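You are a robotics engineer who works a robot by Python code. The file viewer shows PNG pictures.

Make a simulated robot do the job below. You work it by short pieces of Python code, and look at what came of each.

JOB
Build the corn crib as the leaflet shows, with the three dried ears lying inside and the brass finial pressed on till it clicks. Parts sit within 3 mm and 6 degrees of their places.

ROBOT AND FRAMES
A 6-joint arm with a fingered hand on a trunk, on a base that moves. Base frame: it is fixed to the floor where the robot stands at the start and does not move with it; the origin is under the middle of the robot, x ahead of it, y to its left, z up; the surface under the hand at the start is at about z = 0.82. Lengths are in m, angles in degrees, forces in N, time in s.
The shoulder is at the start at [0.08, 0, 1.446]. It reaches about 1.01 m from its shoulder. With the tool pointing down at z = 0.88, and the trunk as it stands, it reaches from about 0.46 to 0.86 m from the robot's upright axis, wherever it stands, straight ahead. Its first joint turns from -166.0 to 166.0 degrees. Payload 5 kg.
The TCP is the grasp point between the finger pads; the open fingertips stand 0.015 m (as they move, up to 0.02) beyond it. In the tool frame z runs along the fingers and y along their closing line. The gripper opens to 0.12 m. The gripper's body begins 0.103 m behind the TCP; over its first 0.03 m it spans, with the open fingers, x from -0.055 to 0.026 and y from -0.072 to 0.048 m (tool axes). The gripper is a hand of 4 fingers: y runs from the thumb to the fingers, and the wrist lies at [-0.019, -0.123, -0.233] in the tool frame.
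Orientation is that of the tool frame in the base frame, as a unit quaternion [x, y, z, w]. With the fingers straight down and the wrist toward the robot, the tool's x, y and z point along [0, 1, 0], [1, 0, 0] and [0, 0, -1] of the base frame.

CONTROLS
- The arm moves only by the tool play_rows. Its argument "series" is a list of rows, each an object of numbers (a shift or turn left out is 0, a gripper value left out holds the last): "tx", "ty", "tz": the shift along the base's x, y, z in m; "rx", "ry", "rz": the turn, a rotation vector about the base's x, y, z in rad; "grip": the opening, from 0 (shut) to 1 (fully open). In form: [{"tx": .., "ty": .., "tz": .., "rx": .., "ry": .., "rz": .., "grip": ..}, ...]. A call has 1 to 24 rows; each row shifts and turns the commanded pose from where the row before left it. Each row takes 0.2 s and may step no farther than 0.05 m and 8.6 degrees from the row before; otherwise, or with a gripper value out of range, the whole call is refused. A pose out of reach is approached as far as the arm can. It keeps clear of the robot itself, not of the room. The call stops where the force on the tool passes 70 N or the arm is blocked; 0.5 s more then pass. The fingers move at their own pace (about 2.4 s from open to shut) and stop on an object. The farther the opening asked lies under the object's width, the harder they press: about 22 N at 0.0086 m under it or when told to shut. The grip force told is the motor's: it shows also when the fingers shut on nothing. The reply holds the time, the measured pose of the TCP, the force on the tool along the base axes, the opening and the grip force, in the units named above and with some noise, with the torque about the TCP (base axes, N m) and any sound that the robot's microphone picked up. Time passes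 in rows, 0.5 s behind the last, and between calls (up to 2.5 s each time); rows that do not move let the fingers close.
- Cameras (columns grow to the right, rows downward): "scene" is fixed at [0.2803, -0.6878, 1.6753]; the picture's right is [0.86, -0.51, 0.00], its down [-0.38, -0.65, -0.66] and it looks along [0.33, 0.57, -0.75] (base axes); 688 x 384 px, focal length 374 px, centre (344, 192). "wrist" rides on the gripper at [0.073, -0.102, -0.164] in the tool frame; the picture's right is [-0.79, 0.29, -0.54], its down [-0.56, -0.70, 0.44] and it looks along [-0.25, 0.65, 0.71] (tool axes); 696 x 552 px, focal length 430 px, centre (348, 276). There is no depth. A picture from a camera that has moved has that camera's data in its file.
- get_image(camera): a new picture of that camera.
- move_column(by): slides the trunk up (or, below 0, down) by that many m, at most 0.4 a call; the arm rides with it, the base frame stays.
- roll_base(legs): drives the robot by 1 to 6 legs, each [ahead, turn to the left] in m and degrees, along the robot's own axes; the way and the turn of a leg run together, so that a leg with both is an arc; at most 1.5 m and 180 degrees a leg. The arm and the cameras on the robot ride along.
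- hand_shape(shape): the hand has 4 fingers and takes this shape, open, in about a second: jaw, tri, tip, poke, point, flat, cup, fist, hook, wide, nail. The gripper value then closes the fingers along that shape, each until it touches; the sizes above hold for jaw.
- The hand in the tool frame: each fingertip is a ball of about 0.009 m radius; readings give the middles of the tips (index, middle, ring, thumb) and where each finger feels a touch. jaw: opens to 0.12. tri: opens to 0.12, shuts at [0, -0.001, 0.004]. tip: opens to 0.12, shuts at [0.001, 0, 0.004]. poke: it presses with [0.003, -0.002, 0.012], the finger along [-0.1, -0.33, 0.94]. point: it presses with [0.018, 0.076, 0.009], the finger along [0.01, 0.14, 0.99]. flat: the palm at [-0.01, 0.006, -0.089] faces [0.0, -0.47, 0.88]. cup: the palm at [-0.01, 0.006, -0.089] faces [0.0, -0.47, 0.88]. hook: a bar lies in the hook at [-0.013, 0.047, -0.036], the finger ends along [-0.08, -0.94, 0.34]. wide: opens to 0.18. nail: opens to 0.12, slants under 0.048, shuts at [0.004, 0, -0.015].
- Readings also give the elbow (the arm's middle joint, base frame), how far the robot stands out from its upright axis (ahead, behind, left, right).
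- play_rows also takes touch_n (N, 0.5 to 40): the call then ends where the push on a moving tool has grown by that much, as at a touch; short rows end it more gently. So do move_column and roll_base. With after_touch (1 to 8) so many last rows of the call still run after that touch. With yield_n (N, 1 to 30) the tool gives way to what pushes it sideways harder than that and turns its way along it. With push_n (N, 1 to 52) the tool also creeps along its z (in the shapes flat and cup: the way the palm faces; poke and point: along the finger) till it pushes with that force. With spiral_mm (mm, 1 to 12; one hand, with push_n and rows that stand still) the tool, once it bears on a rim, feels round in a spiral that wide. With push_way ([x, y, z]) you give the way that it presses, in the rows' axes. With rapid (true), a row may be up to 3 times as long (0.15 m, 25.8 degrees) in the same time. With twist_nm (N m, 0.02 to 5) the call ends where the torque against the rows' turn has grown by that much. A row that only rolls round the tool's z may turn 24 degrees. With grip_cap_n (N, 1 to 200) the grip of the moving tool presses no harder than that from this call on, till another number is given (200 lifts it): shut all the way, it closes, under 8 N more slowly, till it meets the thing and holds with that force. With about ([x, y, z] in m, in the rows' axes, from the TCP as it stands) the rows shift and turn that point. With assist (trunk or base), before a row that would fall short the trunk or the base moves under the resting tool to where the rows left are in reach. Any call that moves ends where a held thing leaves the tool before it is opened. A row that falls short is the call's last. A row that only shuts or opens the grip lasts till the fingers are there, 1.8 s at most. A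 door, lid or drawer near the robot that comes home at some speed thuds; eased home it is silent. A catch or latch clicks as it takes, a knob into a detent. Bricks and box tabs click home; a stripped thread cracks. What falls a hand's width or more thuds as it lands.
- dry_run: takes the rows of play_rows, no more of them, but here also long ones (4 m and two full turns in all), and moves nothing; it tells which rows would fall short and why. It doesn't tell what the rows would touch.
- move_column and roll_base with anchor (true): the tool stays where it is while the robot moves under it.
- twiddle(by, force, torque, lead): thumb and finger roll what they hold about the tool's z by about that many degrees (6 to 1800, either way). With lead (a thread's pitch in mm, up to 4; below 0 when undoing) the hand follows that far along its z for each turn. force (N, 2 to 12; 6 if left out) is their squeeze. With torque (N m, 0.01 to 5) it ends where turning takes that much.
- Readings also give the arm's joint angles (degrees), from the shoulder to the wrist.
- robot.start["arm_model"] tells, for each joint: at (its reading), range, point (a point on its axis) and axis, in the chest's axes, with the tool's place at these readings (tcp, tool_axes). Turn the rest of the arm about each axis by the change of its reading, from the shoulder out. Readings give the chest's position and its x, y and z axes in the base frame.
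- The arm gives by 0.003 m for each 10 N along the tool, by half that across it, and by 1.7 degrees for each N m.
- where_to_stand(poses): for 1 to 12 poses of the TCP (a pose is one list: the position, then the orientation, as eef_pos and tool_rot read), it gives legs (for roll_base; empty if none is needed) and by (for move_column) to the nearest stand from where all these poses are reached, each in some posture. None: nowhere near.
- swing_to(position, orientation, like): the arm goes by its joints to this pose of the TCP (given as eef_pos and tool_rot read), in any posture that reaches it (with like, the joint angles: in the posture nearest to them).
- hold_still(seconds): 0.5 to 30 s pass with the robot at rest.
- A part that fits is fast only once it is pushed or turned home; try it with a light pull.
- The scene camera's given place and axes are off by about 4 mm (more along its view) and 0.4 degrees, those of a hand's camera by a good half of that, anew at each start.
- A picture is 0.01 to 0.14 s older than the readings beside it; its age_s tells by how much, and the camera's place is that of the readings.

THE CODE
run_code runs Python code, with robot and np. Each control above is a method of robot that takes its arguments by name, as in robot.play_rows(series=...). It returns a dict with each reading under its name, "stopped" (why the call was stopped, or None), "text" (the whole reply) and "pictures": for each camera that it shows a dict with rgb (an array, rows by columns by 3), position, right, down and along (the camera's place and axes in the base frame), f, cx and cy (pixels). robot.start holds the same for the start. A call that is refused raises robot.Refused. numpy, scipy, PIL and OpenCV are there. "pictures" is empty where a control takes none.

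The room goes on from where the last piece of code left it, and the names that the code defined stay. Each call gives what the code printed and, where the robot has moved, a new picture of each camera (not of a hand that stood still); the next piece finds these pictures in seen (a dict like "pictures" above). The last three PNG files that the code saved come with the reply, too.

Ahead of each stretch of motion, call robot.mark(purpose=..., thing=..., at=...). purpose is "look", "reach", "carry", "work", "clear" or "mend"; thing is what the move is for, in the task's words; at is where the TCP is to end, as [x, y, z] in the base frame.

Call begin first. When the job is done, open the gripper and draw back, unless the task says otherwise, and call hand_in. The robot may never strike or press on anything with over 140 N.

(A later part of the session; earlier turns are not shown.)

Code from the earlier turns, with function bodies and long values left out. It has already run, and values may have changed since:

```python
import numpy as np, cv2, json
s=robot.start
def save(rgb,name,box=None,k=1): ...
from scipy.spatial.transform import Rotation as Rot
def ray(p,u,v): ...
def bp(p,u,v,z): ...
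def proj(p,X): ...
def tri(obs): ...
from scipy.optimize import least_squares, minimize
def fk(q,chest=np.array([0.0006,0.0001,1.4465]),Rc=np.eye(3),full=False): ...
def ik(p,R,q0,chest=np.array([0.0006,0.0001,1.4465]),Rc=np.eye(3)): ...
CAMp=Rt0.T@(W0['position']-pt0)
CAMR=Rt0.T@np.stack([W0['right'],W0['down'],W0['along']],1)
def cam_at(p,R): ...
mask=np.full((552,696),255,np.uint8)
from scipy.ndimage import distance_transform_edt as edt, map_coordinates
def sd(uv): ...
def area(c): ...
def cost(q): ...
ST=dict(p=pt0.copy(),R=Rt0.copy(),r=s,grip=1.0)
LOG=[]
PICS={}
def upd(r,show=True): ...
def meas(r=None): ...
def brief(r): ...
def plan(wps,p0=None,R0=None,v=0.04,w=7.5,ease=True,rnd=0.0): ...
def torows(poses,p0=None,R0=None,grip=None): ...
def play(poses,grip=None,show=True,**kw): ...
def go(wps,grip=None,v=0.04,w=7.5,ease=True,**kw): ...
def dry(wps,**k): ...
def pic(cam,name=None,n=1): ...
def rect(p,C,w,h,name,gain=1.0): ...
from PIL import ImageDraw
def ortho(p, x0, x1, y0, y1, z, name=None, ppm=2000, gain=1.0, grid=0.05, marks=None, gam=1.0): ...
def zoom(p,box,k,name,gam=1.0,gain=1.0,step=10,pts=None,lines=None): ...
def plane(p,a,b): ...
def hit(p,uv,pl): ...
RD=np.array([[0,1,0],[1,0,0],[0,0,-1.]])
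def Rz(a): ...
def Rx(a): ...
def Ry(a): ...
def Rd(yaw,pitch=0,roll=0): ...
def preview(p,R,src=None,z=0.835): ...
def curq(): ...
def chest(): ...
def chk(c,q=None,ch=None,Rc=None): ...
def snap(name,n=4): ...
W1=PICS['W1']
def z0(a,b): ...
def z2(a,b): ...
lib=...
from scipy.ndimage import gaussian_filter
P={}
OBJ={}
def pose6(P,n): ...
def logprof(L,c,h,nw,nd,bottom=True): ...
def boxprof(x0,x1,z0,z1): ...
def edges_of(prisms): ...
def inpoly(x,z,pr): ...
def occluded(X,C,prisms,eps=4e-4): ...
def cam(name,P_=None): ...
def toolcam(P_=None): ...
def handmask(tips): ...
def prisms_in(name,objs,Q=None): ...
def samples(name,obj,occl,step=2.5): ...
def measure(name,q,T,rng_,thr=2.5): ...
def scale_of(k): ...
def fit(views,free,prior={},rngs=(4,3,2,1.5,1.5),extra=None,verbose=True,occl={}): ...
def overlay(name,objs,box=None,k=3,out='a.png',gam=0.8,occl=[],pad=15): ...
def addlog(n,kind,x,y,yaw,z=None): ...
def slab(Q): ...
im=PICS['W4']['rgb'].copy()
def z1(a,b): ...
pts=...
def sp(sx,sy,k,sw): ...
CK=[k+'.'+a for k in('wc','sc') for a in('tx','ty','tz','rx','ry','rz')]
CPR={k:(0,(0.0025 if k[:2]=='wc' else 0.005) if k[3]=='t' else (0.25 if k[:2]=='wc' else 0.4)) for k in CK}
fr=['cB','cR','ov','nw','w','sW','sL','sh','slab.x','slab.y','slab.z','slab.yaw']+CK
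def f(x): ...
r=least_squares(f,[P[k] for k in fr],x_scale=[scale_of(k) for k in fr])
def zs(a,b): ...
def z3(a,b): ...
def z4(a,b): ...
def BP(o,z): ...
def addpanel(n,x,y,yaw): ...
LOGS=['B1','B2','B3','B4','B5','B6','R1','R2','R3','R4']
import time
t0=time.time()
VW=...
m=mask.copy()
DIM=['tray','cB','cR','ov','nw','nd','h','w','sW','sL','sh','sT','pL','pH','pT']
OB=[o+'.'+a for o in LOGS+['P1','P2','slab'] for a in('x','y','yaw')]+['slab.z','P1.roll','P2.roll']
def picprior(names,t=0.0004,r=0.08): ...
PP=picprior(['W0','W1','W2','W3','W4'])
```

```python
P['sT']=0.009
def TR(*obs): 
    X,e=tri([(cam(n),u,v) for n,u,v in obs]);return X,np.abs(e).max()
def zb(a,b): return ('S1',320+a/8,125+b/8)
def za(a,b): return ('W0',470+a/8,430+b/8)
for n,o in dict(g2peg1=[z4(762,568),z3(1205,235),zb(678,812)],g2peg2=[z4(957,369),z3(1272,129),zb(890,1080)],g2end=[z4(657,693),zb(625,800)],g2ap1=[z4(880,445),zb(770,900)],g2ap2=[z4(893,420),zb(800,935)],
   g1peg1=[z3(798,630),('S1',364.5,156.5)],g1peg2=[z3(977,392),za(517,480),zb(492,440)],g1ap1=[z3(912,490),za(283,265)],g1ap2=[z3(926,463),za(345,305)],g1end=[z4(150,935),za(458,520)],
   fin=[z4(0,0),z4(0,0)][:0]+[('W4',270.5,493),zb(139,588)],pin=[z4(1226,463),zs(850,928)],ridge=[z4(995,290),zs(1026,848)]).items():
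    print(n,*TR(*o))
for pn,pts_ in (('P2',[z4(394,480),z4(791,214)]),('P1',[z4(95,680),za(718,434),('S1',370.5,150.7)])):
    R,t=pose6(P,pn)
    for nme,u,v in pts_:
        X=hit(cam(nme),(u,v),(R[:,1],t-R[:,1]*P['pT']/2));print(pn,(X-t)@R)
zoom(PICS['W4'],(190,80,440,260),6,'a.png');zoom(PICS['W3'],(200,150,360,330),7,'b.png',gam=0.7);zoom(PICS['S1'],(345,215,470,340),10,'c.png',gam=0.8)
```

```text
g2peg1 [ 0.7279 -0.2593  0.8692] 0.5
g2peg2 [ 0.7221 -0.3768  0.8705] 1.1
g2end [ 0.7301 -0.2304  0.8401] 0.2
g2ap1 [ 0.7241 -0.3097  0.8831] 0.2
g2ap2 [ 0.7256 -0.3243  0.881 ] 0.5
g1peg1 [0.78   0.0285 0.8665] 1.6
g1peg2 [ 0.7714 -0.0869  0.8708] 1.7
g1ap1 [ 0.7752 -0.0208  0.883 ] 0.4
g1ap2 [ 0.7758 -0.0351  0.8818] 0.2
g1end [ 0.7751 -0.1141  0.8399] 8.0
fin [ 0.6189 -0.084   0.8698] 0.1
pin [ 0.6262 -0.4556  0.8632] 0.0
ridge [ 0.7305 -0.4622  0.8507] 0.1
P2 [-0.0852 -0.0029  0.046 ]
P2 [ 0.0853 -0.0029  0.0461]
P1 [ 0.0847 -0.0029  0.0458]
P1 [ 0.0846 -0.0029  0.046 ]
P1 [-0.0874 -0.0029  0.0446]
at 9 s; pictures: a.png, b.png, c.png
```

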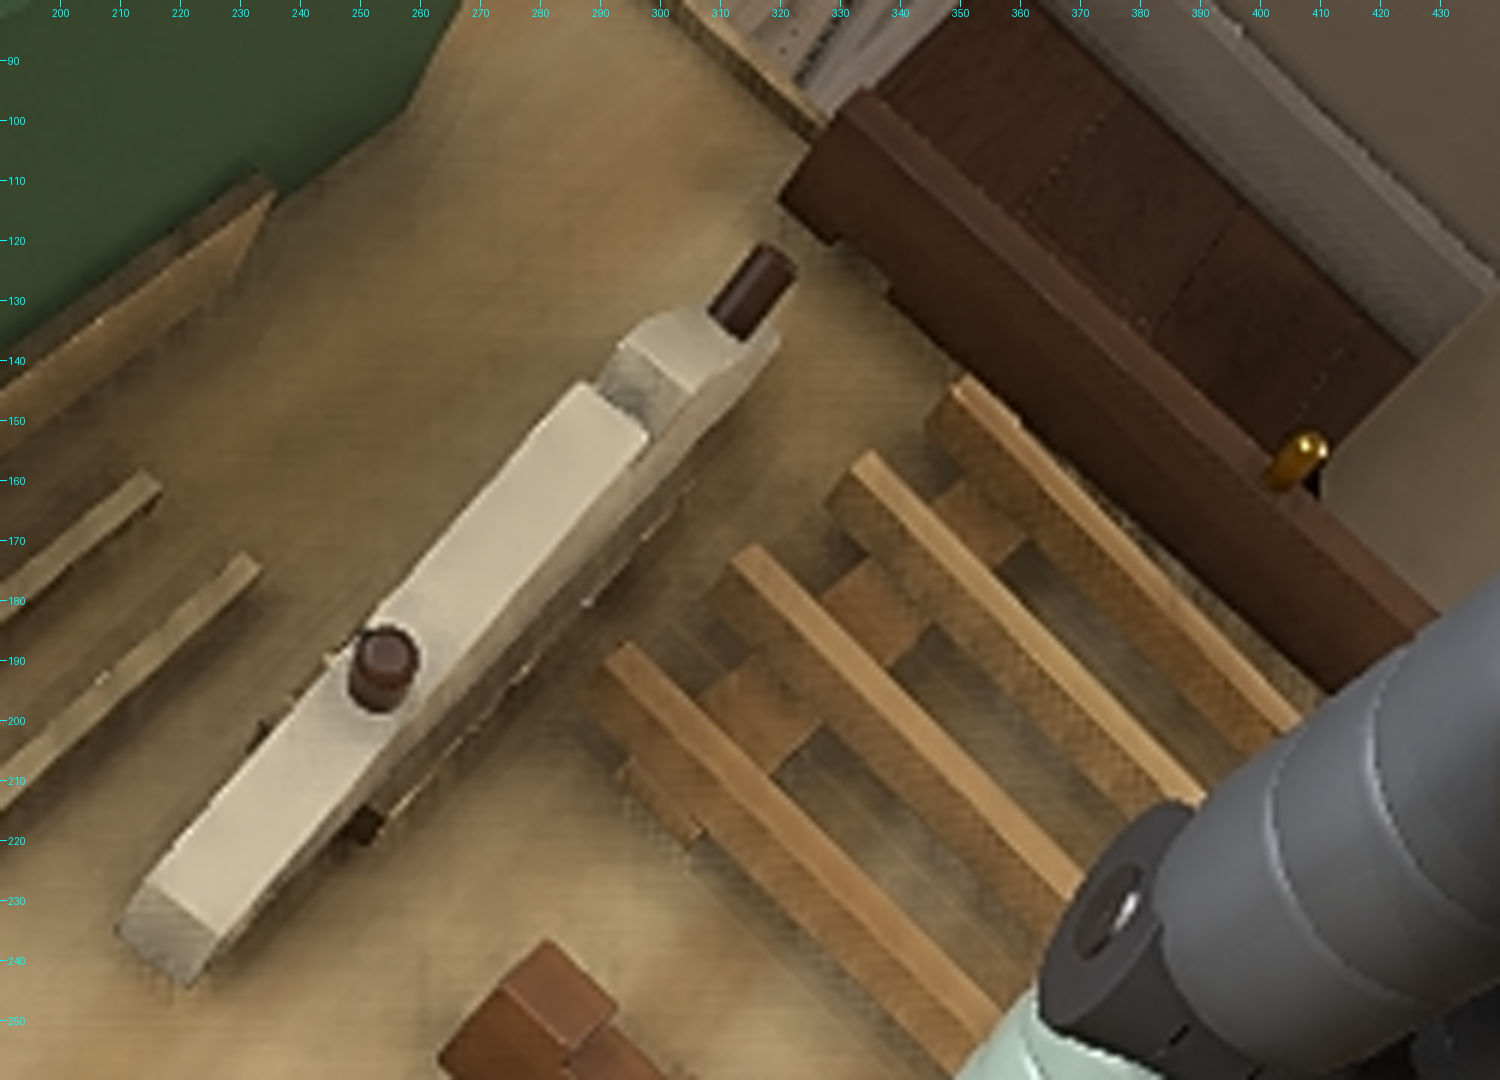

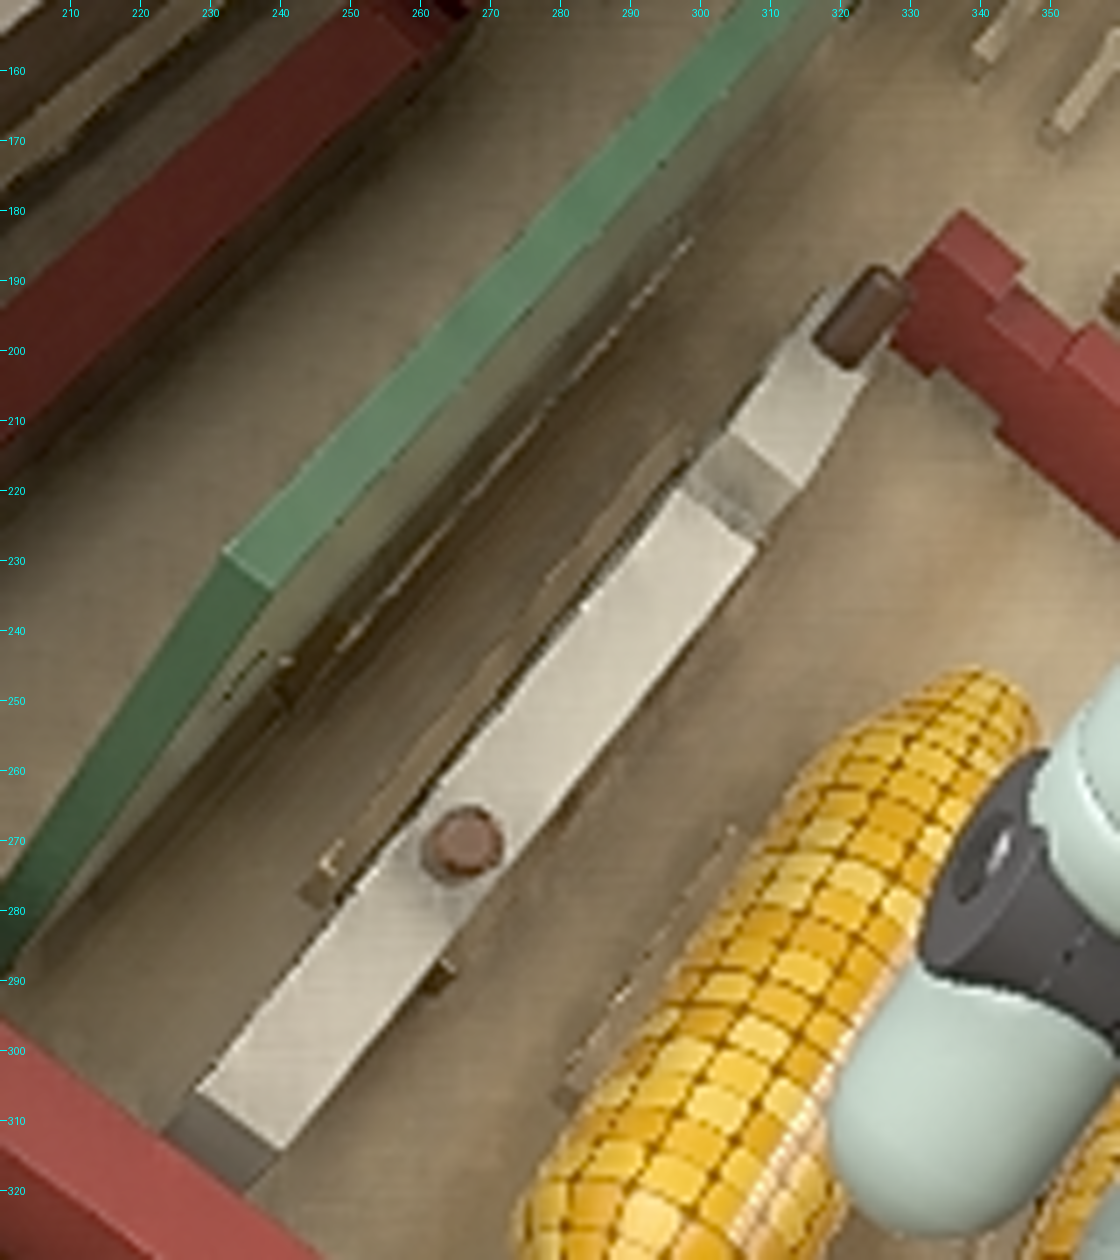

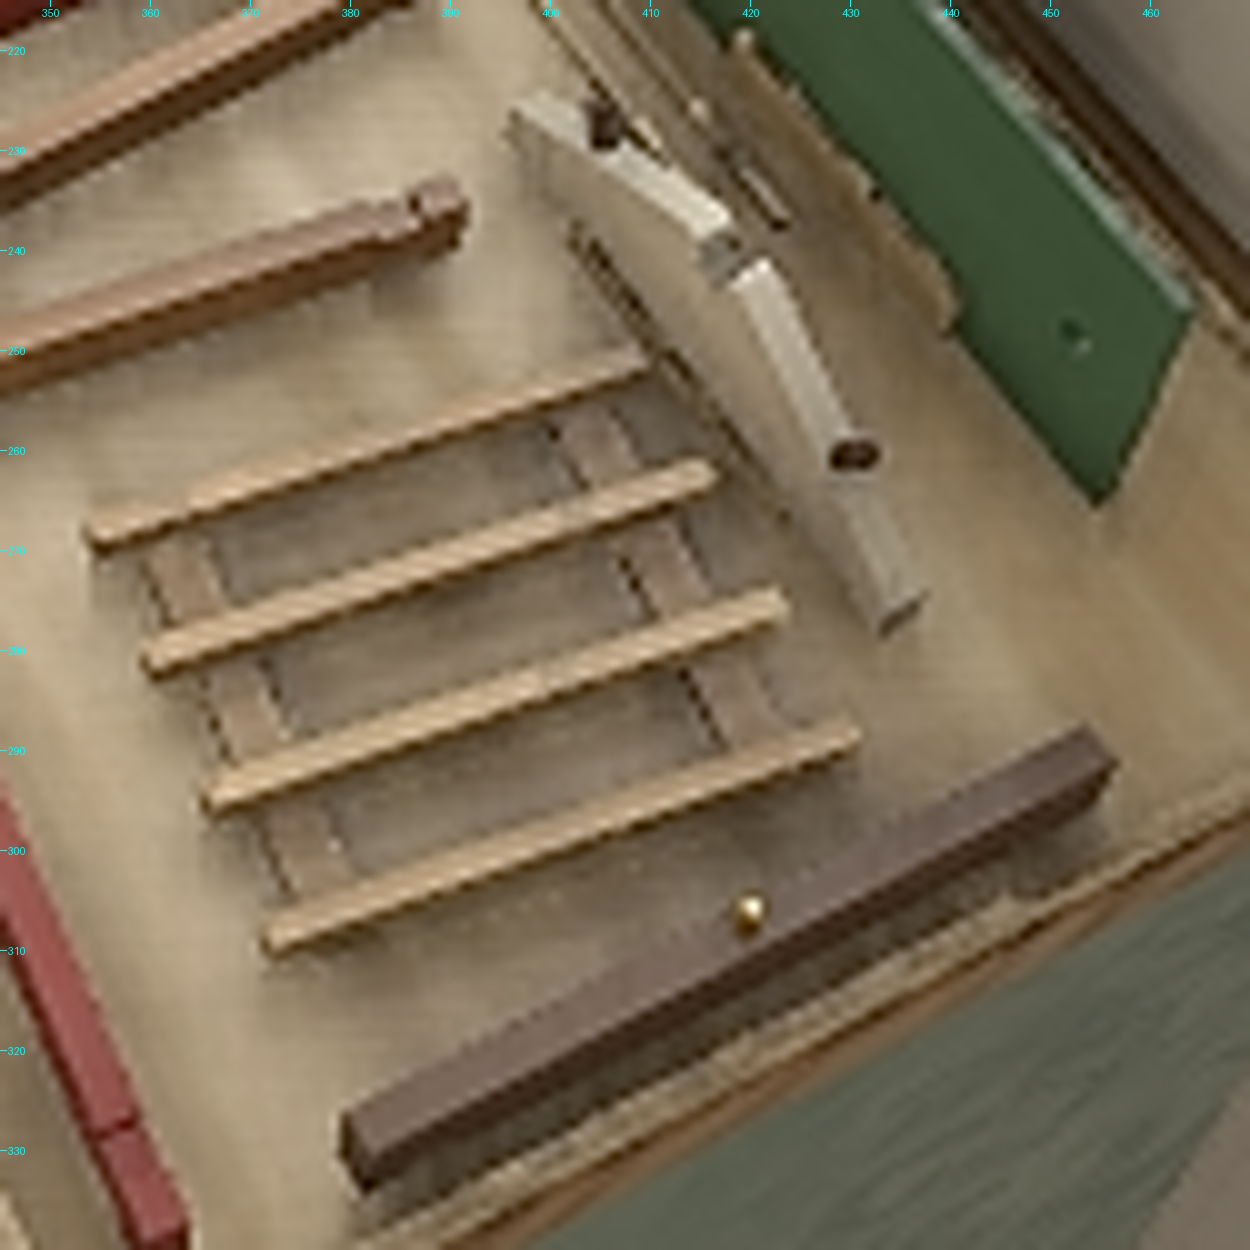

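```python
P.update(gL=0.176,gE=0.012,gang=28.,gw=0.0118,gnw=0.0134,gnz=0.047,rh=0.0212,rL=0.21)
def gprof(Q):
    L=Q['gL']/2;e=Q['gE'];tn=np.tan(np.radians(Q['g.ang']));n=Q['gnw']/2;a,b=Q['cR']-Q['nw']/2,Q['cR']+Q['nw']/2;nd=Q['nd'];zt=e+(L-n)*tn
    return np.array([(L,e),(n,zt),(n,Q['gnz']),(-n,Q['gnz']),(-n,zt),(-L,e),(-L,0),(-b,0),(-b,nd),(-a,nd),(-a,0),(a,0),(a,nd),(b,nd),(b,0),(L,0)])
P['g.ang']=28.
def addg(n,x,y,yaw):
    P.update({n+'.x':x,n+'.y':y,n+'.yaw':yaw})
    def f(Q,n=n):
        R,t=pose6(Q,n);return [(gprof(Q),-Q['gw']/2,Q['gw']/2,R,t)]
    OBJ[n]=f
addg('G2',0.725,-0.318,-92.9);addg('G1',0.7757,-0.028,-92.9)
def ridge(Q):
    R,t=pose6(Q,'RG');L=Q['rL']/2;a,b=Q['cB']-Q['nw']/2,Q['cB']+Q['nw']/2;nd=Q['nd'];h=Q['rh']
    return [(np.array([(L,h),(-L,h),(-L,0),(-b,0),(-b,nd),(-a,nd),(-a,0),(a,0),(a,nd),(b,nd),(b,0),(L,0)]),-Q['w']/2,Q['w']/2,R,t)]
OBJ['RG']=ridge
def zc(a,b): return ('S1',345+a/10,215+b/10)
A,B=BP(zc(355,1125),0.8495),BP(zc(1098,743),0.8495);print(A,B,np.linalg.norm(A-B));m=(A+B)/2;P.update({'RG.x':m[0],'RG.y':m[1],'RG.yaw':np.degrees(np.arctan2(*(B-A)[1::-1]))})
def zd(a,b): return ('W4',190+a/6,80+b/6)
E_=[]
for a,b,c in[(zc(88,528),zc(650,358),zd(616,652)),(zc(143,658),zc(712,470),zd(742,553)),(zc(205,797),zc(785,600),zd(861,459)),(zc(265,940),zc(857,735),zd(958,382))]:
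    X,e=TR(b,c);print(X,e,BP(a,X[2]));E_.append((X,BP(a,X[2])))
print(TR(zd(822,722),zc(555,420)),TR(zd(742,665),zc(603,402)))
E_=np.array(E_);m=E_.mean((0,1));d=(E_[:,0]-E_[:,1]).mean(0);print(m,d,np.linalg.norm(d))
P.update({'FL.x':m[0],'FL.y':m[1],'FL.yaw':np.degrees(np.arctan2(d[1],d[0])),'fL':np.linalg.norm(d),'fp':0.0365,'fw':0.006,'fh':m[2]-P['tray'],'fb':0.004,'fc':0.056,'fcw':0.014,'fcL':0.12})
def floor_(Q):
    R,t=pose6(Q,'FL');o=[(boxprof(-Q['fL']/2,Q['fL']/2,Q['fb'],Q['fh']),k*Q['fp']-Q['fw']/2,k*Q['fp']+Q['fw']/2,R,t) for k in(-1.5,-.5,.5,1.5)]
    return o+[(boxprof(k*Q['fc']-Q['fcw']/2,k*Q['fc']+Q['fcw']/2,0,Q['fb']),-Q['fcL']/2,Q['fcL']/2,R,t) for k in(-1,1)]
OBJ['FL']=floor_
xy=lambda *os:[o+'.'+a for o in os for a in('x','y','yaw')]
fit({'S1':['G1','G2','RG','FL'],'W0':['G1'],'W3':['G1','G2','RG','FL'],'W4':['G1','G2','RG','FL']},xy('G1','G2','RG','FL')+['gL','gE','g.ang','gw','gnw','gnz','rh','rL','fL','fp','fw','fh','fb','fc','fcw','fcL'],occl={v:['R1','R3'] for v in('S1','W3')},rngs=(3,2,1.5))
overlay('W4',['G2','RG','FL'],box=(190,80,440,260),k=6);overlay('W3',['G1'],k=7,out='b.png');overlay('S1',['G2','RG','FL'],k=10,out='c.png',pad=6)
```

```text
[ 0.5231 -0.4484  0.8495] [ 0.7306 -0.4608  0.8495] 0.20790970781425186
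[ 0.7058 -0.3158  0.8426] 0.6 [ 0.5522 -0.2854  0.8426]
[ 0.699  -0.3513  0.8434] 0.3 [ 0.5449 -0.3236  0.8434]
[ 0.692  -0.3902  0.8435] 0.2 [ 0.5383 -0.3624  0.8435]
[ 0.6852 -0.4278  0.8424] 0.2 [ 0.5315 -0.3994  0.8424]
(array([ 0.6726, -0.3224,  0.8497]), np.float64(2.3)) (array([ 0.6873, -0.3233,  0.8479]), np.float64(2.2))
[ 0.6186 -0.357   0.843 ] [ 0.1538 -0.0286  0.    ] 0.15642430512551206
G1.x=775.34±0.05; G1.y=-27.20±0.18; G1.yaw=-92.93±0.05; G2.x=724.53±0.07; G2.y=-317.39±0.27; G2.yaw=-92.92±0.07; RG.x=626.31±0.44; RG.y=-456.39±0.16; RG.yaw=-3.04±0.14; FL.x=619.23±0.24; FL.y=-356.90±0.12; FL.yaw=-10.29±0.11; gL=175.72±0.31; gE=13.69±0.28; g.ang=27.70±0.24; gw=11.85±0.07; gnw=16.28±0.56; gnz=47.38±0.52; rh=23.29±0.15; rL=209.19±0.91; fL=154.61±0.63; fp=38.00±0.07; fw=8.10±0.18; fh=15.32±0.10; fb=5.74±0.17; fc=57.53±0.24; fcw=15.45±0.24; fcL=122.90±0.88
S1/G1:54,0.17  S1/G2:78,0.20  S1/RG:103,0.10  S1/FL:323,0.21  W0/G1:101,0.17  W3/G1:182,0.19  W3/G2:92,0.14  W3/RG:70,0.24  W3/FL:224,0.16  W4/G1:58,0.09  W4/G2:178,0.10  W4/RG:98,0.18  W4/FL:302,0.22
at 9 s; pictures: a.png, b.png, c.png
```

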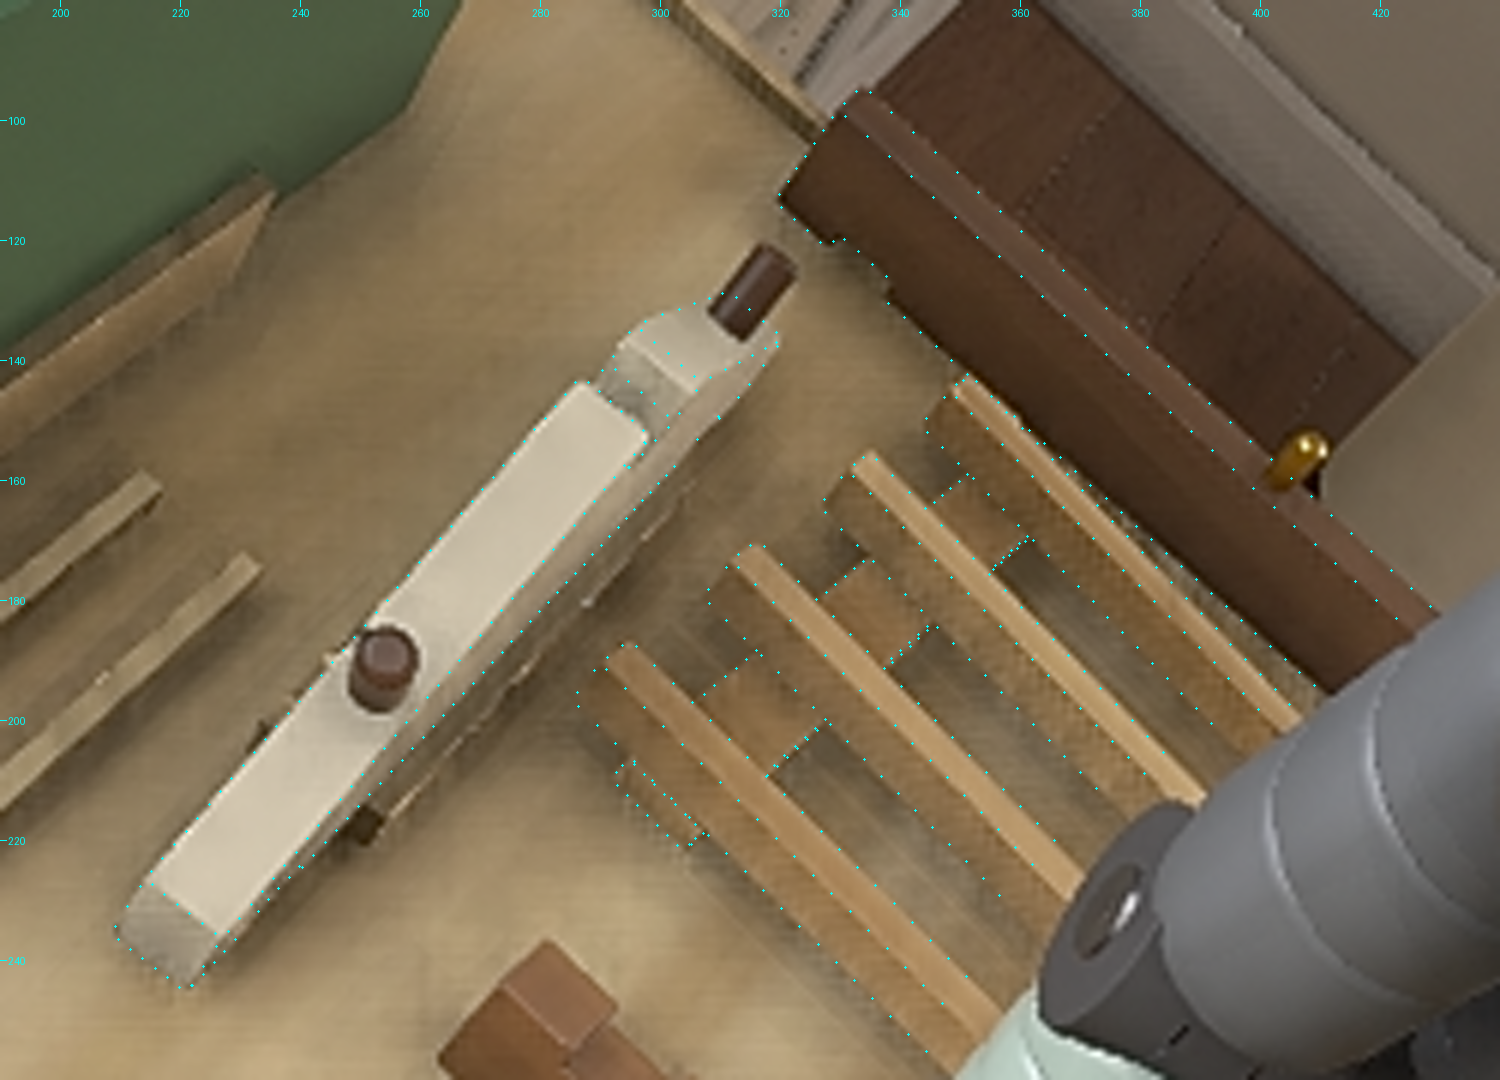

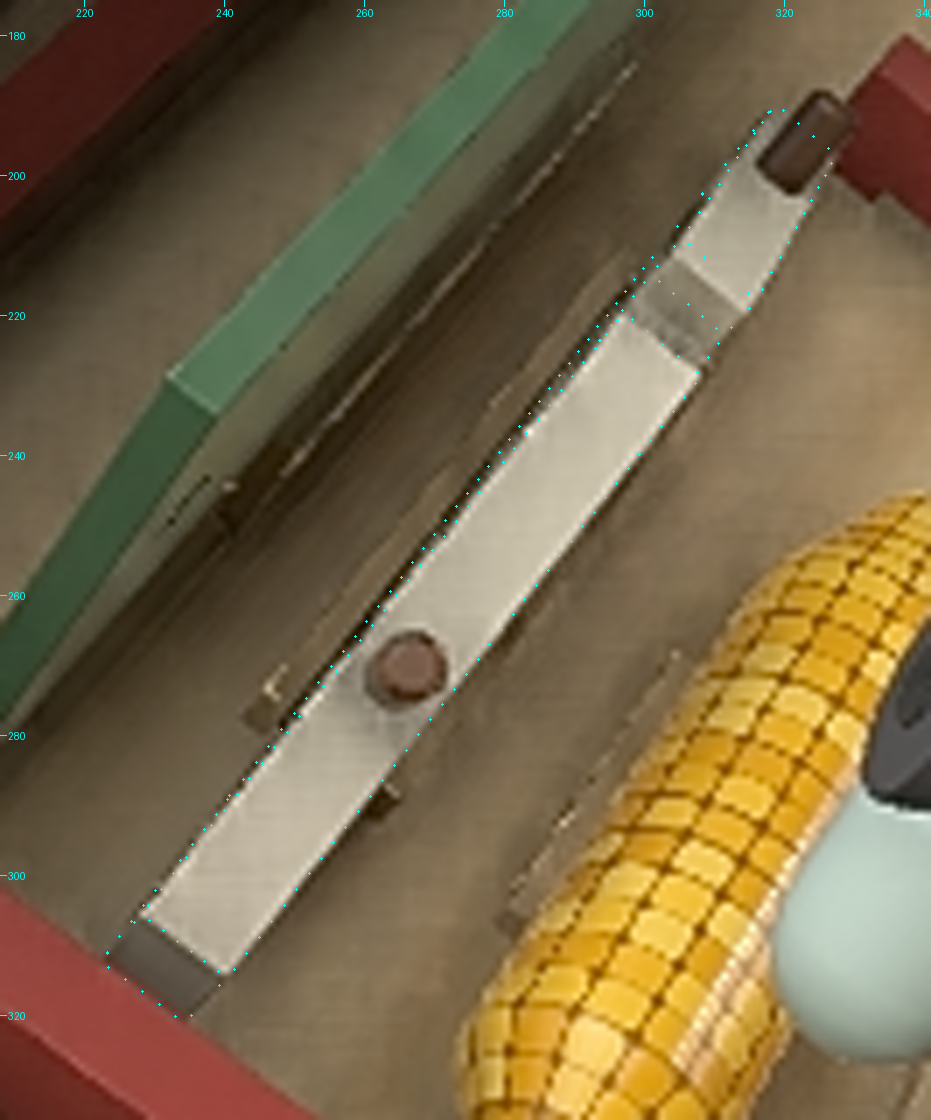

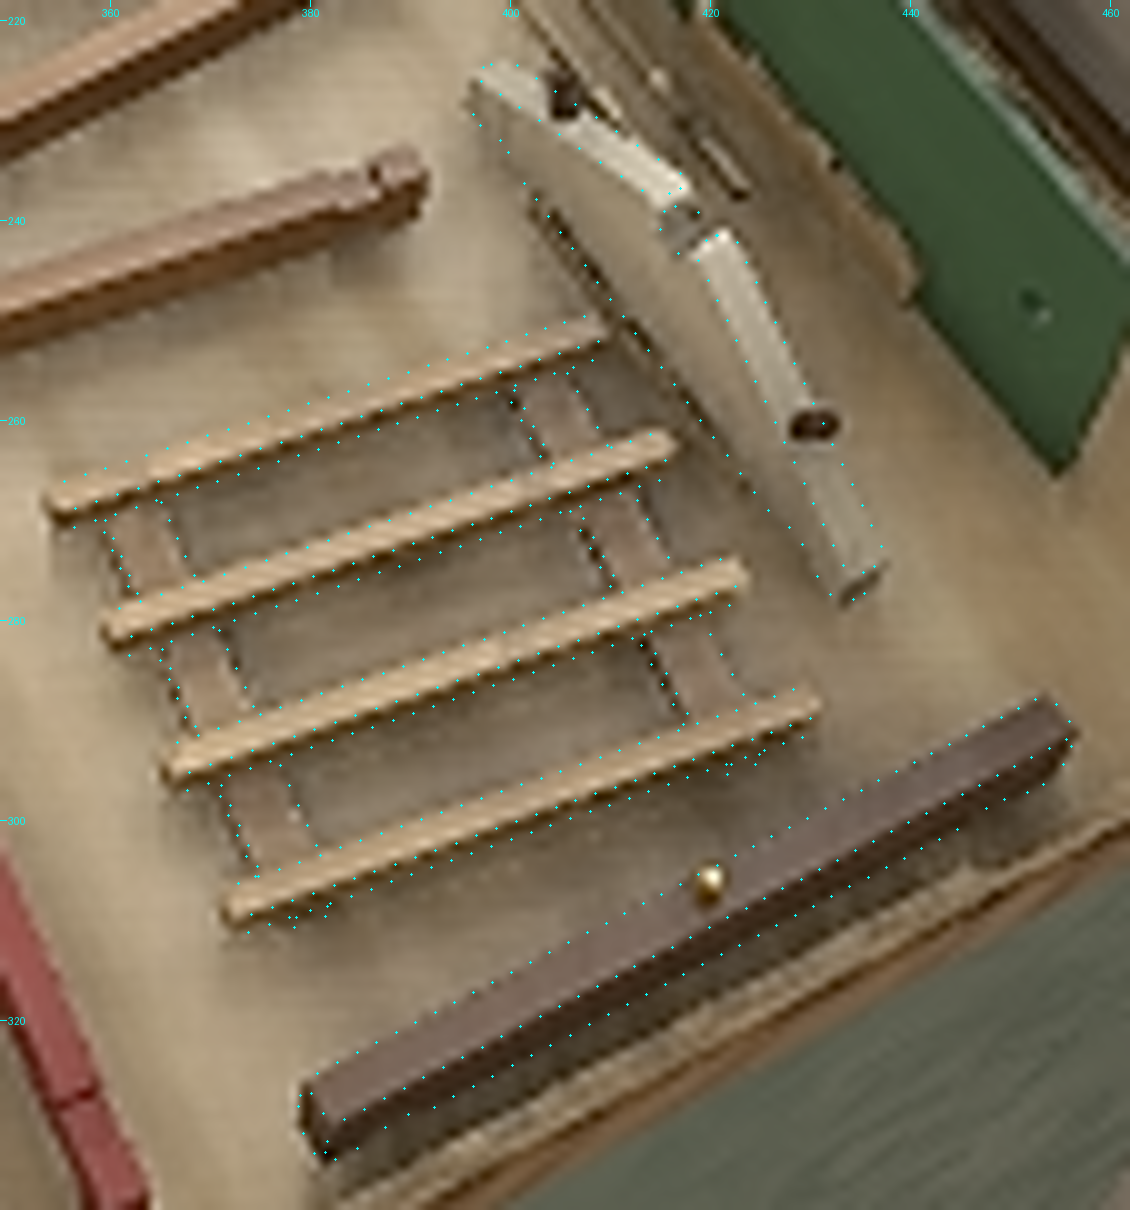

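```python
print([ (k,len(v)) for k,v in ST['r']['pictures'].items()])
def toolpose(p):
    C=np.stack([p['right'],p['down'],p['along']],1);U,_,Vt=np.linalg.svd(C@CAMR.T);R=U@Vt
    return p['position']-R@CAMp,R
def angs(R):
    return (Rot.from_matrix(R@RD.T).as_euler('ZYX',degrees=True)).round(2)
for n,i in(('W1',0),('W2',2),('W3',3),('W4',4)):
    p,R=toolpose(PICS[n]);print(n,p,angs(R),LOG[i]['eef_pos'],angs(Rot.from_quat(LOG[i]['tool_rot']).as_matrix()))
NP=[4]
def snap(n=3,scene=False):
    NP[0]+=1;name='W%d'%NP[0]
    ps=[robot.get_image(camera='wrist')['pictures']['wrist'] for _ in range(n+1)]
    p=dict(ps[-1]);p['rgb']=np.mean([x['rgb'].astype('float32') for x in ps[1:]],0);p['mask']=handmask(ST['r']['fingertips']);PICS[name]=p
    t=proj(toolcam(),np.array(ST['r']['fingertips'][3]));cv2.circle(p['mask'],(int(t[0]+8),int(t[1]+4)),26,0,-1)
    p['tp'],p['tR']=toolpose(p);ST['p'],ST['R']=p['tp'].copy(),p['tR'].copy()
    if scene: pic('scene','S%d'%NP[0],4)
    print(name,p['tp'],angs(p['tR']));return name
def sync():
    ST['p'],ST['R']=toolpose(robot.get_image(camera='wrist')['pictures']['wrist'])
def wrap(a): return (a+180)%360-180
def grasp_pose(n,yaw_near,hz,along=0.0):
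    R,t=pose6(P,n);yaw=P[n+'.yaw']+90
    if abs(wrap(yaw-yaw_near))>90: yaw+=180
    Rt=Rd(wrap(yaw));return t+np.array([0,0,hz])+Rt@np.array([along+0.0006,0.0012,0]),Rt
sync()
gp,gR=grasp_pose('B4',-90,0.018);print(gp,angs(gR))
robot.mark(purpose='reach',thing='brown log',at=gp.tolist())
go([(gp+[0,0,0.035],gR)],grip=0.22,v=0.03)
w=snap();overlay(w,['B4','R1','B5'],box=(0,150,450,552),k=3)
fit({w:['B4','R1','B5']},[w+'.'+a for a in('tx','ty','tz','rx','ry','rz')],picprior([w],0.002,0.3))
print(ST['r']['fingertips'])
```

```text
[]
W1 [0.5137 0.4542 1.1331] [11.38  0.49 17.93] [0.5136, 0.4535, 1.1343] [11.52  0.56 17.98]
W2 [0.6485 0.3608 1.0229] [-39.86   0.16  -0.07] [0.6501, 0.3617, 1.0228] [-39.84   0.15  -0.06]
W3 [0.7329 0.1306 0.979 ] [-88.18  -0.01   0.08] [0.7348, 0.1289, 0.9779] [-87.94  -0.     0.11]
W4 [ 0.6388 -0.1305  0.9459] [-87.96   0.     0.13] [0.6403, -0.1313, 0.9466] [-87.94   0.23   0.12]
[ 0.6314 -0.178   0.8461] [-88.18   0.     0.  ]
t=10.2 p=[0.6331, -0.1783, 0.8799] F=[0.0, -0.4, 0.2] T=[0.03, 0.03, 0.01] w=0.026 gf=0.1 q=[6.2, 22.5, 0.0, 78.9, -36.6, -94.2, 76.6] stop=None | joints allow a turn about the tool's z of: [70.0, -190.0]
W5 [ 0.6309 -0.1772  0.88  ] [-88.01   0.11  -0.05]
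W5.tx=-0.77±0.25; W5.ty=-0.59±0.23; W5.tz=-0.55±0.09; W5.rx=0.12±0.05; W5.ry=0.10±0.05; W5.rz=0.11±0.03
W5/B4:203,0.17  W5/R1:319,0.15  W5/B5:148,0.17
[[0.0109, 0.0213, 0.0052], [-0.0112, 0.0218, 0.0059], [-0.0326, -0.0082, -0.065], [0.0005, -0.0238, 0.0041]]
at 10 s; pictures: scene, wrist, a.png
```

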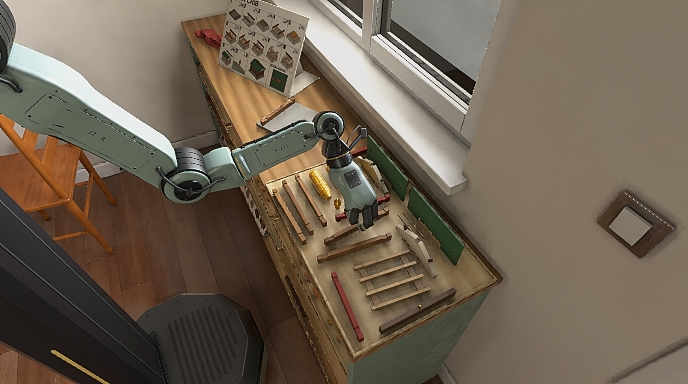

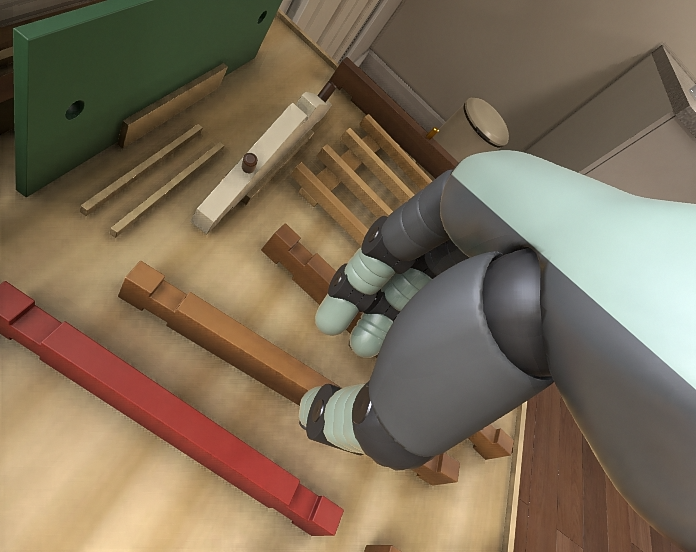

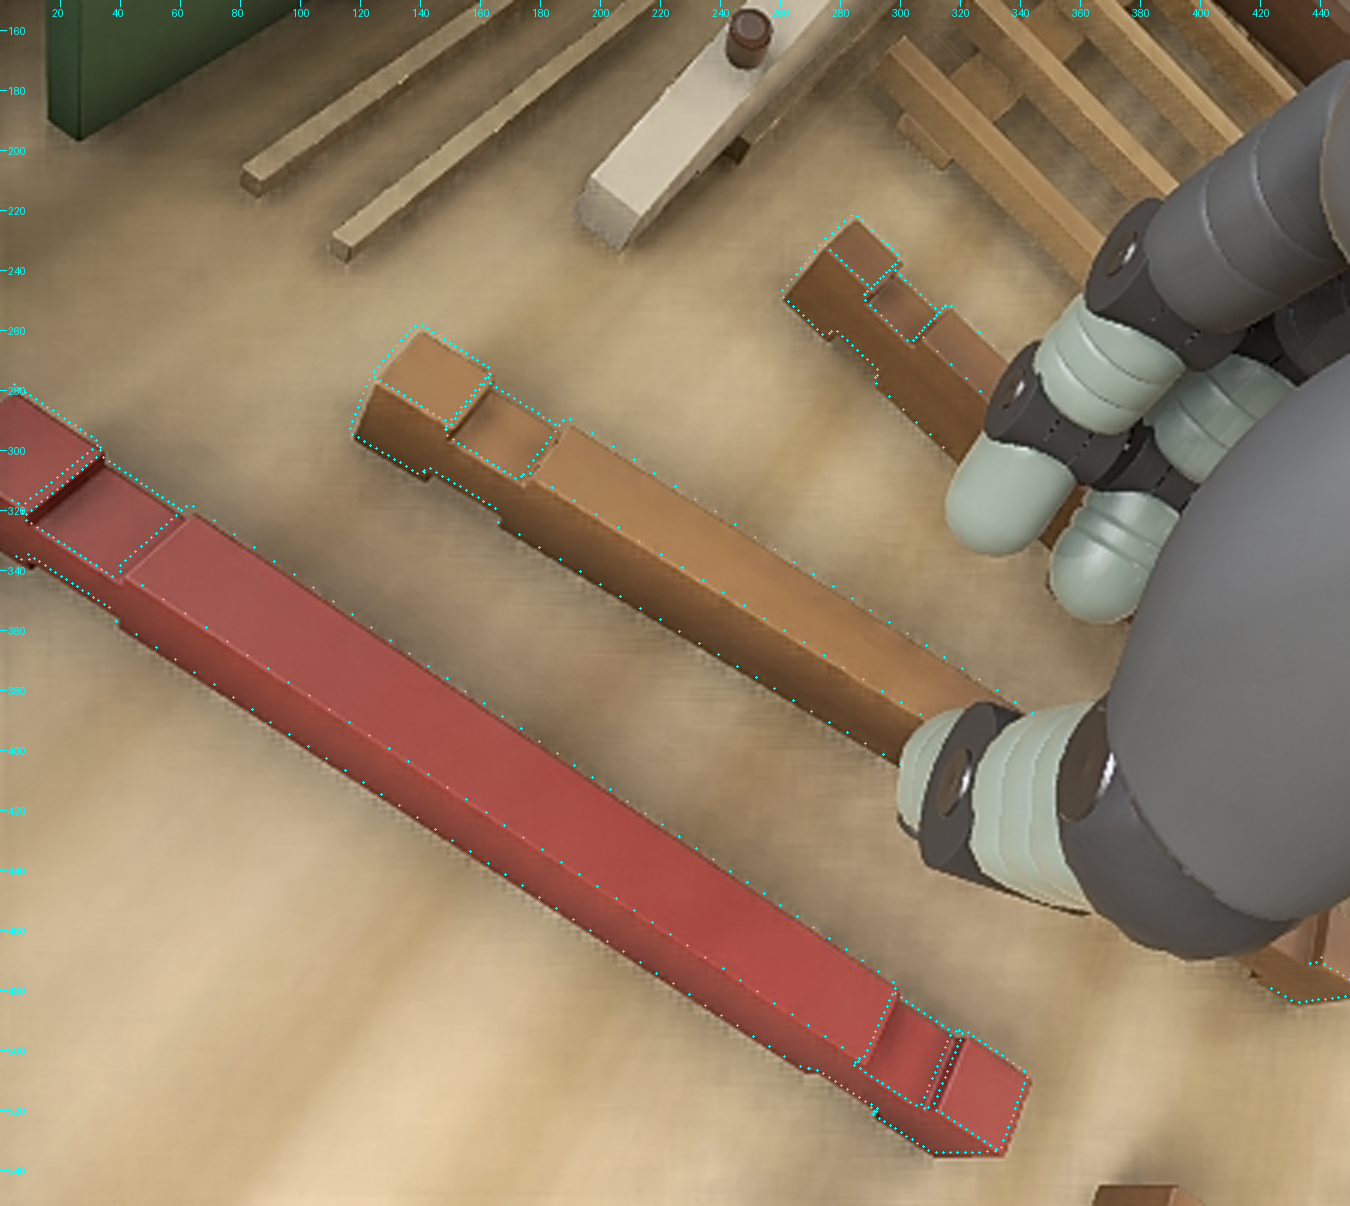

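```python
CAMp=np.array([0.0729,-0.1022,-0.1638])
def circfit(name,uv,r,a0,a1):
    c=np.array([*uv,r],float)
    for it in range(4):
        an=np.radians(np.linspace(a0,a1,40));N=np.c_[np.cos(an),np.sin(an)];q=c[:2]+c[2]*N
        m,_,ok,w=measure(name,q,np.c_[N[:,1],-N[:,0]],3 if it<2 else 1.5)
        c=least_squares(lambda c:np.linalg.norm(m[ok]-c[:2],axis=1)-c[2],c,loss='soft_l1',f_scale=0.3).x
    return c
tipobs=[]
for n,tips,g_ in(('W5',ST['r']['fingertips'],[(331.7,318.3),(366.7,340.7)]),('W2',LOG[2]['fingertips'],[(334,311),(369,334)]),('W3',LOG[3]['fingertips'],[(334,311),(369,334)]),('W4',LOG[4]['fingertips'],[(333,314.5),(368,337.5)])):
    for i in(0,1):
        c=circfit(n,g_[i],16.5,40,200);tipobs.append((tips[i],c));print(n,c,proj(toolcam(),tips[i]),tips[i])
```

```text
W5 [332.3455 318.5175  17.182 ] [334.0506 317.5646] [0.0109, 0.0213, 0.0052]
W5 [367.0482 340.5489  17.3121] [367.1993 340.0585] [-0.0112, 0.0218, 0.0059]
W2 [334.3707 312.2299  16.5181] [337.859  311.6561] [0.0102, 0.0258, 0.0052]
W2 [369.3207 334.6682  16.6557] [371.324  332.4003] [-0.0117, 0.0269, 0.0051]
W3 [335.7445 308.3227  18.9032] [336.5538 309.0873] [0.0114, 0.0267, 0.0052]
W3 [369.6342 333.6058  16.6896] [371.324  332.4003] [-0.0117, 0.0269, 0.0051]
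W4 [331.9507 314.9706  15.1059] [335.6272 312.3249] [0.0113, 0.0244, 0.0049]
W4 [368.5685 337.3393  17.6993] [369.698  335.4153] [-0.011, 0.0241, 0.0044]
at 10 s; pictures: none, as the robot has not moved
```

```python
def tipres(Q):
    c=toolcam(Q);return np.mean([proj(c,t)-o[:2] for t,o in tipobs],0)/1.0
VW['W5']=['P2','B4','B5','R1','G2'];VW['W4']+=['G2'];VW['W3']+=['G2'];VW['S1']+=['G2']
PP=picprior(['W0','W1','W2','W3','W4','W5'],0.0005,0.1)
fit(VW,[d for d in DIM if d!='sT']+OB+xy('G2')+CK+list(PP),{**CPR,**PP},rngs=(2,1.5),extra=tipres)
print(tipres(P))
sync()
gp,gR=grasp_pose('B4',-90,0.018);print(gp,angs(gR))
```

```text
tray=828.90±1.09; cB=85.06±0.10; cR=68.04±0.09; ov=19.83±0.06; nw=13.44±0.06; nd=3.98±0.07; h=21.29±0.09; w=11.78±0.03; sW=182.79±0.27; sL=223.22±0.29; sh=17.98±0.19; pL=219.68±0.40; pH=91.21±0.20; pT=5.81±0.05; B1.x=479.97±0.52; B1.y=-46.51±0.59; B1.yaw=-90.80±0.11; B2.x=515.10±0.50; B2.y=-28.88±0.58; B2.yaw=-93.18±0.11; B3.x=560.38±0.49; B3.y=-22.11±0.60; B3.yaw=-93.28±0.11; B4.x=630.18±0.62; B4.y=-177.10±0.69; B4.yaw=1.74±0.11; B5.x=586.87±0.69; B5.y=-233.73±0.69; B5.yaw=-9.01±0.12; B6.x=831.45±0.77; B6.y=-251.99±1.04; B6.yaw=-93.31±0.14; R1.x=678.96±0.58; R1.y=-128.85±0.70; R1.yaw=-3.04±0.10; R2.x=485.73±0.92; R2.y=-360.45±0.93; R2.yaw=-98.34±0.27; R3.x=770.07±0.53; R3.y=78.29±0.75; R3.yaw=-2.93±0.12; R4.x=850.07±0.59; R4.y=-29.72±0.89; R4.yaw=-93.11±0.13; P1.x=806.93±0.58; P1.y=-51.87±0.82; P1.yaw=-92.99±0.09; P2.x=793.85±0.82; P2.y=-295.32±0.91; P2.yaw=-93.03±0.10; slab.x=683.94±0.55; slab.y=329.79±0.66; slab.yaw=24.20±0.09; slab.z=838.06±1.15; P1.roll=0.03±0.09; P2.roll=-0.06±0.08; G2.x=723.59±0.82; G2.y=-317.95±0.83; G2.yaw=-93.03±0.11; wc.tx=0.92±0.52; wc.ty=1.08±0.52; wc.tz=-2.39±1.10; wc.rx=-0.03±0.07; wc.ry=0.03±0.07; wc.rz=-0.06±0.08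; sc.tx=-0.85±2.28; sc.ty=-0.98±1.82; sc.tz=-3.78±1.41; sc.rx=0.17±0.08; sc.ry=0.33±0.11; sc.rz=-0.29±0.10; W0.tx=0.27±0.40; W0.ty=-0.03±0.43; W0.tz=-0.16±0.37; W0.rx=0.04±0.06; W0.ry=0.06±0.06; W0.rz=-0.03±0.05; W1.tx=0.04±0.46; W1.ty=0.08±0.47; W1.tz=0.04±0.50; W1.rx=-0.03±0.07; W1.ry=0.00±0.07; W1.rz=-0.03±0.10; W2.tx=-0.46±0.40; W2.ty=0.13±0.40; W2.tz=-0.03±0.34; W2.rx=-0.01±0.06; W2.ry=-0.01±0.06; W2.rz=0.02±0.06; W3.tx=-0.36±0.40; W3.ty=0.04±0.39; W3.tz=0.67±0.33; W3.rx=0.04±0.06; W3.ry=-0.07±0.06; W3.rz=-0.03±0.05; W4.tx=0.58±0.35; W4.ty=0.19±0.34; W4.tz=-0.34±0.30; W4.rx=-0.11±0.06; W4.ry=-0.04±0.06; W4.rz=-0.02±0.05; W5.tx=-0.17±0.35; W5.ty=-0.36±0.35; W5.tz=-0.27±0.33; W5.rx=0.06±0.06; W5.ry=0.03±0.06; W5.rz=0.08±0.05
S1/slab:178,0.25  S1/P1:84,0.14  S1/P2:108,0.09  S1/B1:81,0.18  S1/B2:81,0.16  S1/B3:79,0.08  S1/B4:106,0.08  S1/B5:110,0.09  S1/R1:74,0.05  S1/R2:101,0.10  S1/R3:47,0.11  S1/G2:78,0.20  W0/slab:522,0.22  W0/P1:111,0.07  W0/P2:98,0.24  W0/R1:48,0.17  W1/slab:78,0.32  W2/slab:452,0.17  W2/B1:121,0.11  W2/B2:123,0.11  W2/B3:116,0.14  W3/P1:208,0.16  W3/P2:152,0.30  W3/B1:78,0.19  W3/B2:60,0.14  W3/B4:44,0.13  W3/B5:24,0.19  W3/B6:124,0.18  W3/R1:63,0.10  W3/R3:199,0.08  W3/R4:192,0.15  W3/G2:92,0.16  W4/P1:61,0.19  W4/P2:233,0.17  W4/B1:75,0.13  W4/B2:75,0.14  W4/B3:79,0.22  W4/B4:161,0.13  W4/B5:78,0.15  W4/R1:251,0.09  W4/G2:178,0.10  W5/P2:166,0.19  W5/B4:201,0.14  W5/B5:148,0.17  W5/R1:318,0.13  W5/G2:209,0.17
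[ 0.2926 -0.0187]
[ 0.6308 -0.1783  0.8469] [-88.26   0.     0.  ]
at 10 s; pictures: none, as the robot has not moved
```

```python
def still(n=1): return [(ST['p'].copy(),ST['R'].copy())]*n
def grab(gp,gR,gclose=0.0,cap=12,lift=0.06,v=0.015):
    ps=plan([(gp,gR)],v=v);ps=ps+[ps[-1]]*2
    r=play(ps,grip=[None]*(len(ps)-1)+[gclose],grip_cap_n=cap)
    return r
r=grab(gp,gR);print(r['fingertips'])
w=snap();zoom(PICS[w],(0,150,500,552),3,'a.png',step=20)
```

```text
t=12.5 p=[0.6321, -0.1774, 0.8481] F=[0.7, 0.6, -0.2] T=[-0.02, 0.05, 0.03] w=0.0058 gf=12.1 q=[6.0, 22.1, 0.0, 74.0, -36.6, -90.4, 80.3] stop=None | mean force: [-0.18, -0.12, 0.22] ; touch: [[0.0111, 0.0056, 0.0047], [-0.0113, 0.0048, 0.0041], -, [0.0006, -0.0071, 0.004]] ; joints allow a turn about the tool's z of: [60.0, -180.0]
[[0.0101, 0.0129, 0.0052], [-0.01, 0.0118, 0.0047], [-0.0332, -0.0079, -0.0667], [-0.0009, -0.0145, 0.0039]]
W6 [ 0.6309 -0.1765  0.8491] [-88.5   -0.02   0.05]
at 13 s; pictures: scene, wrist, a.png
```

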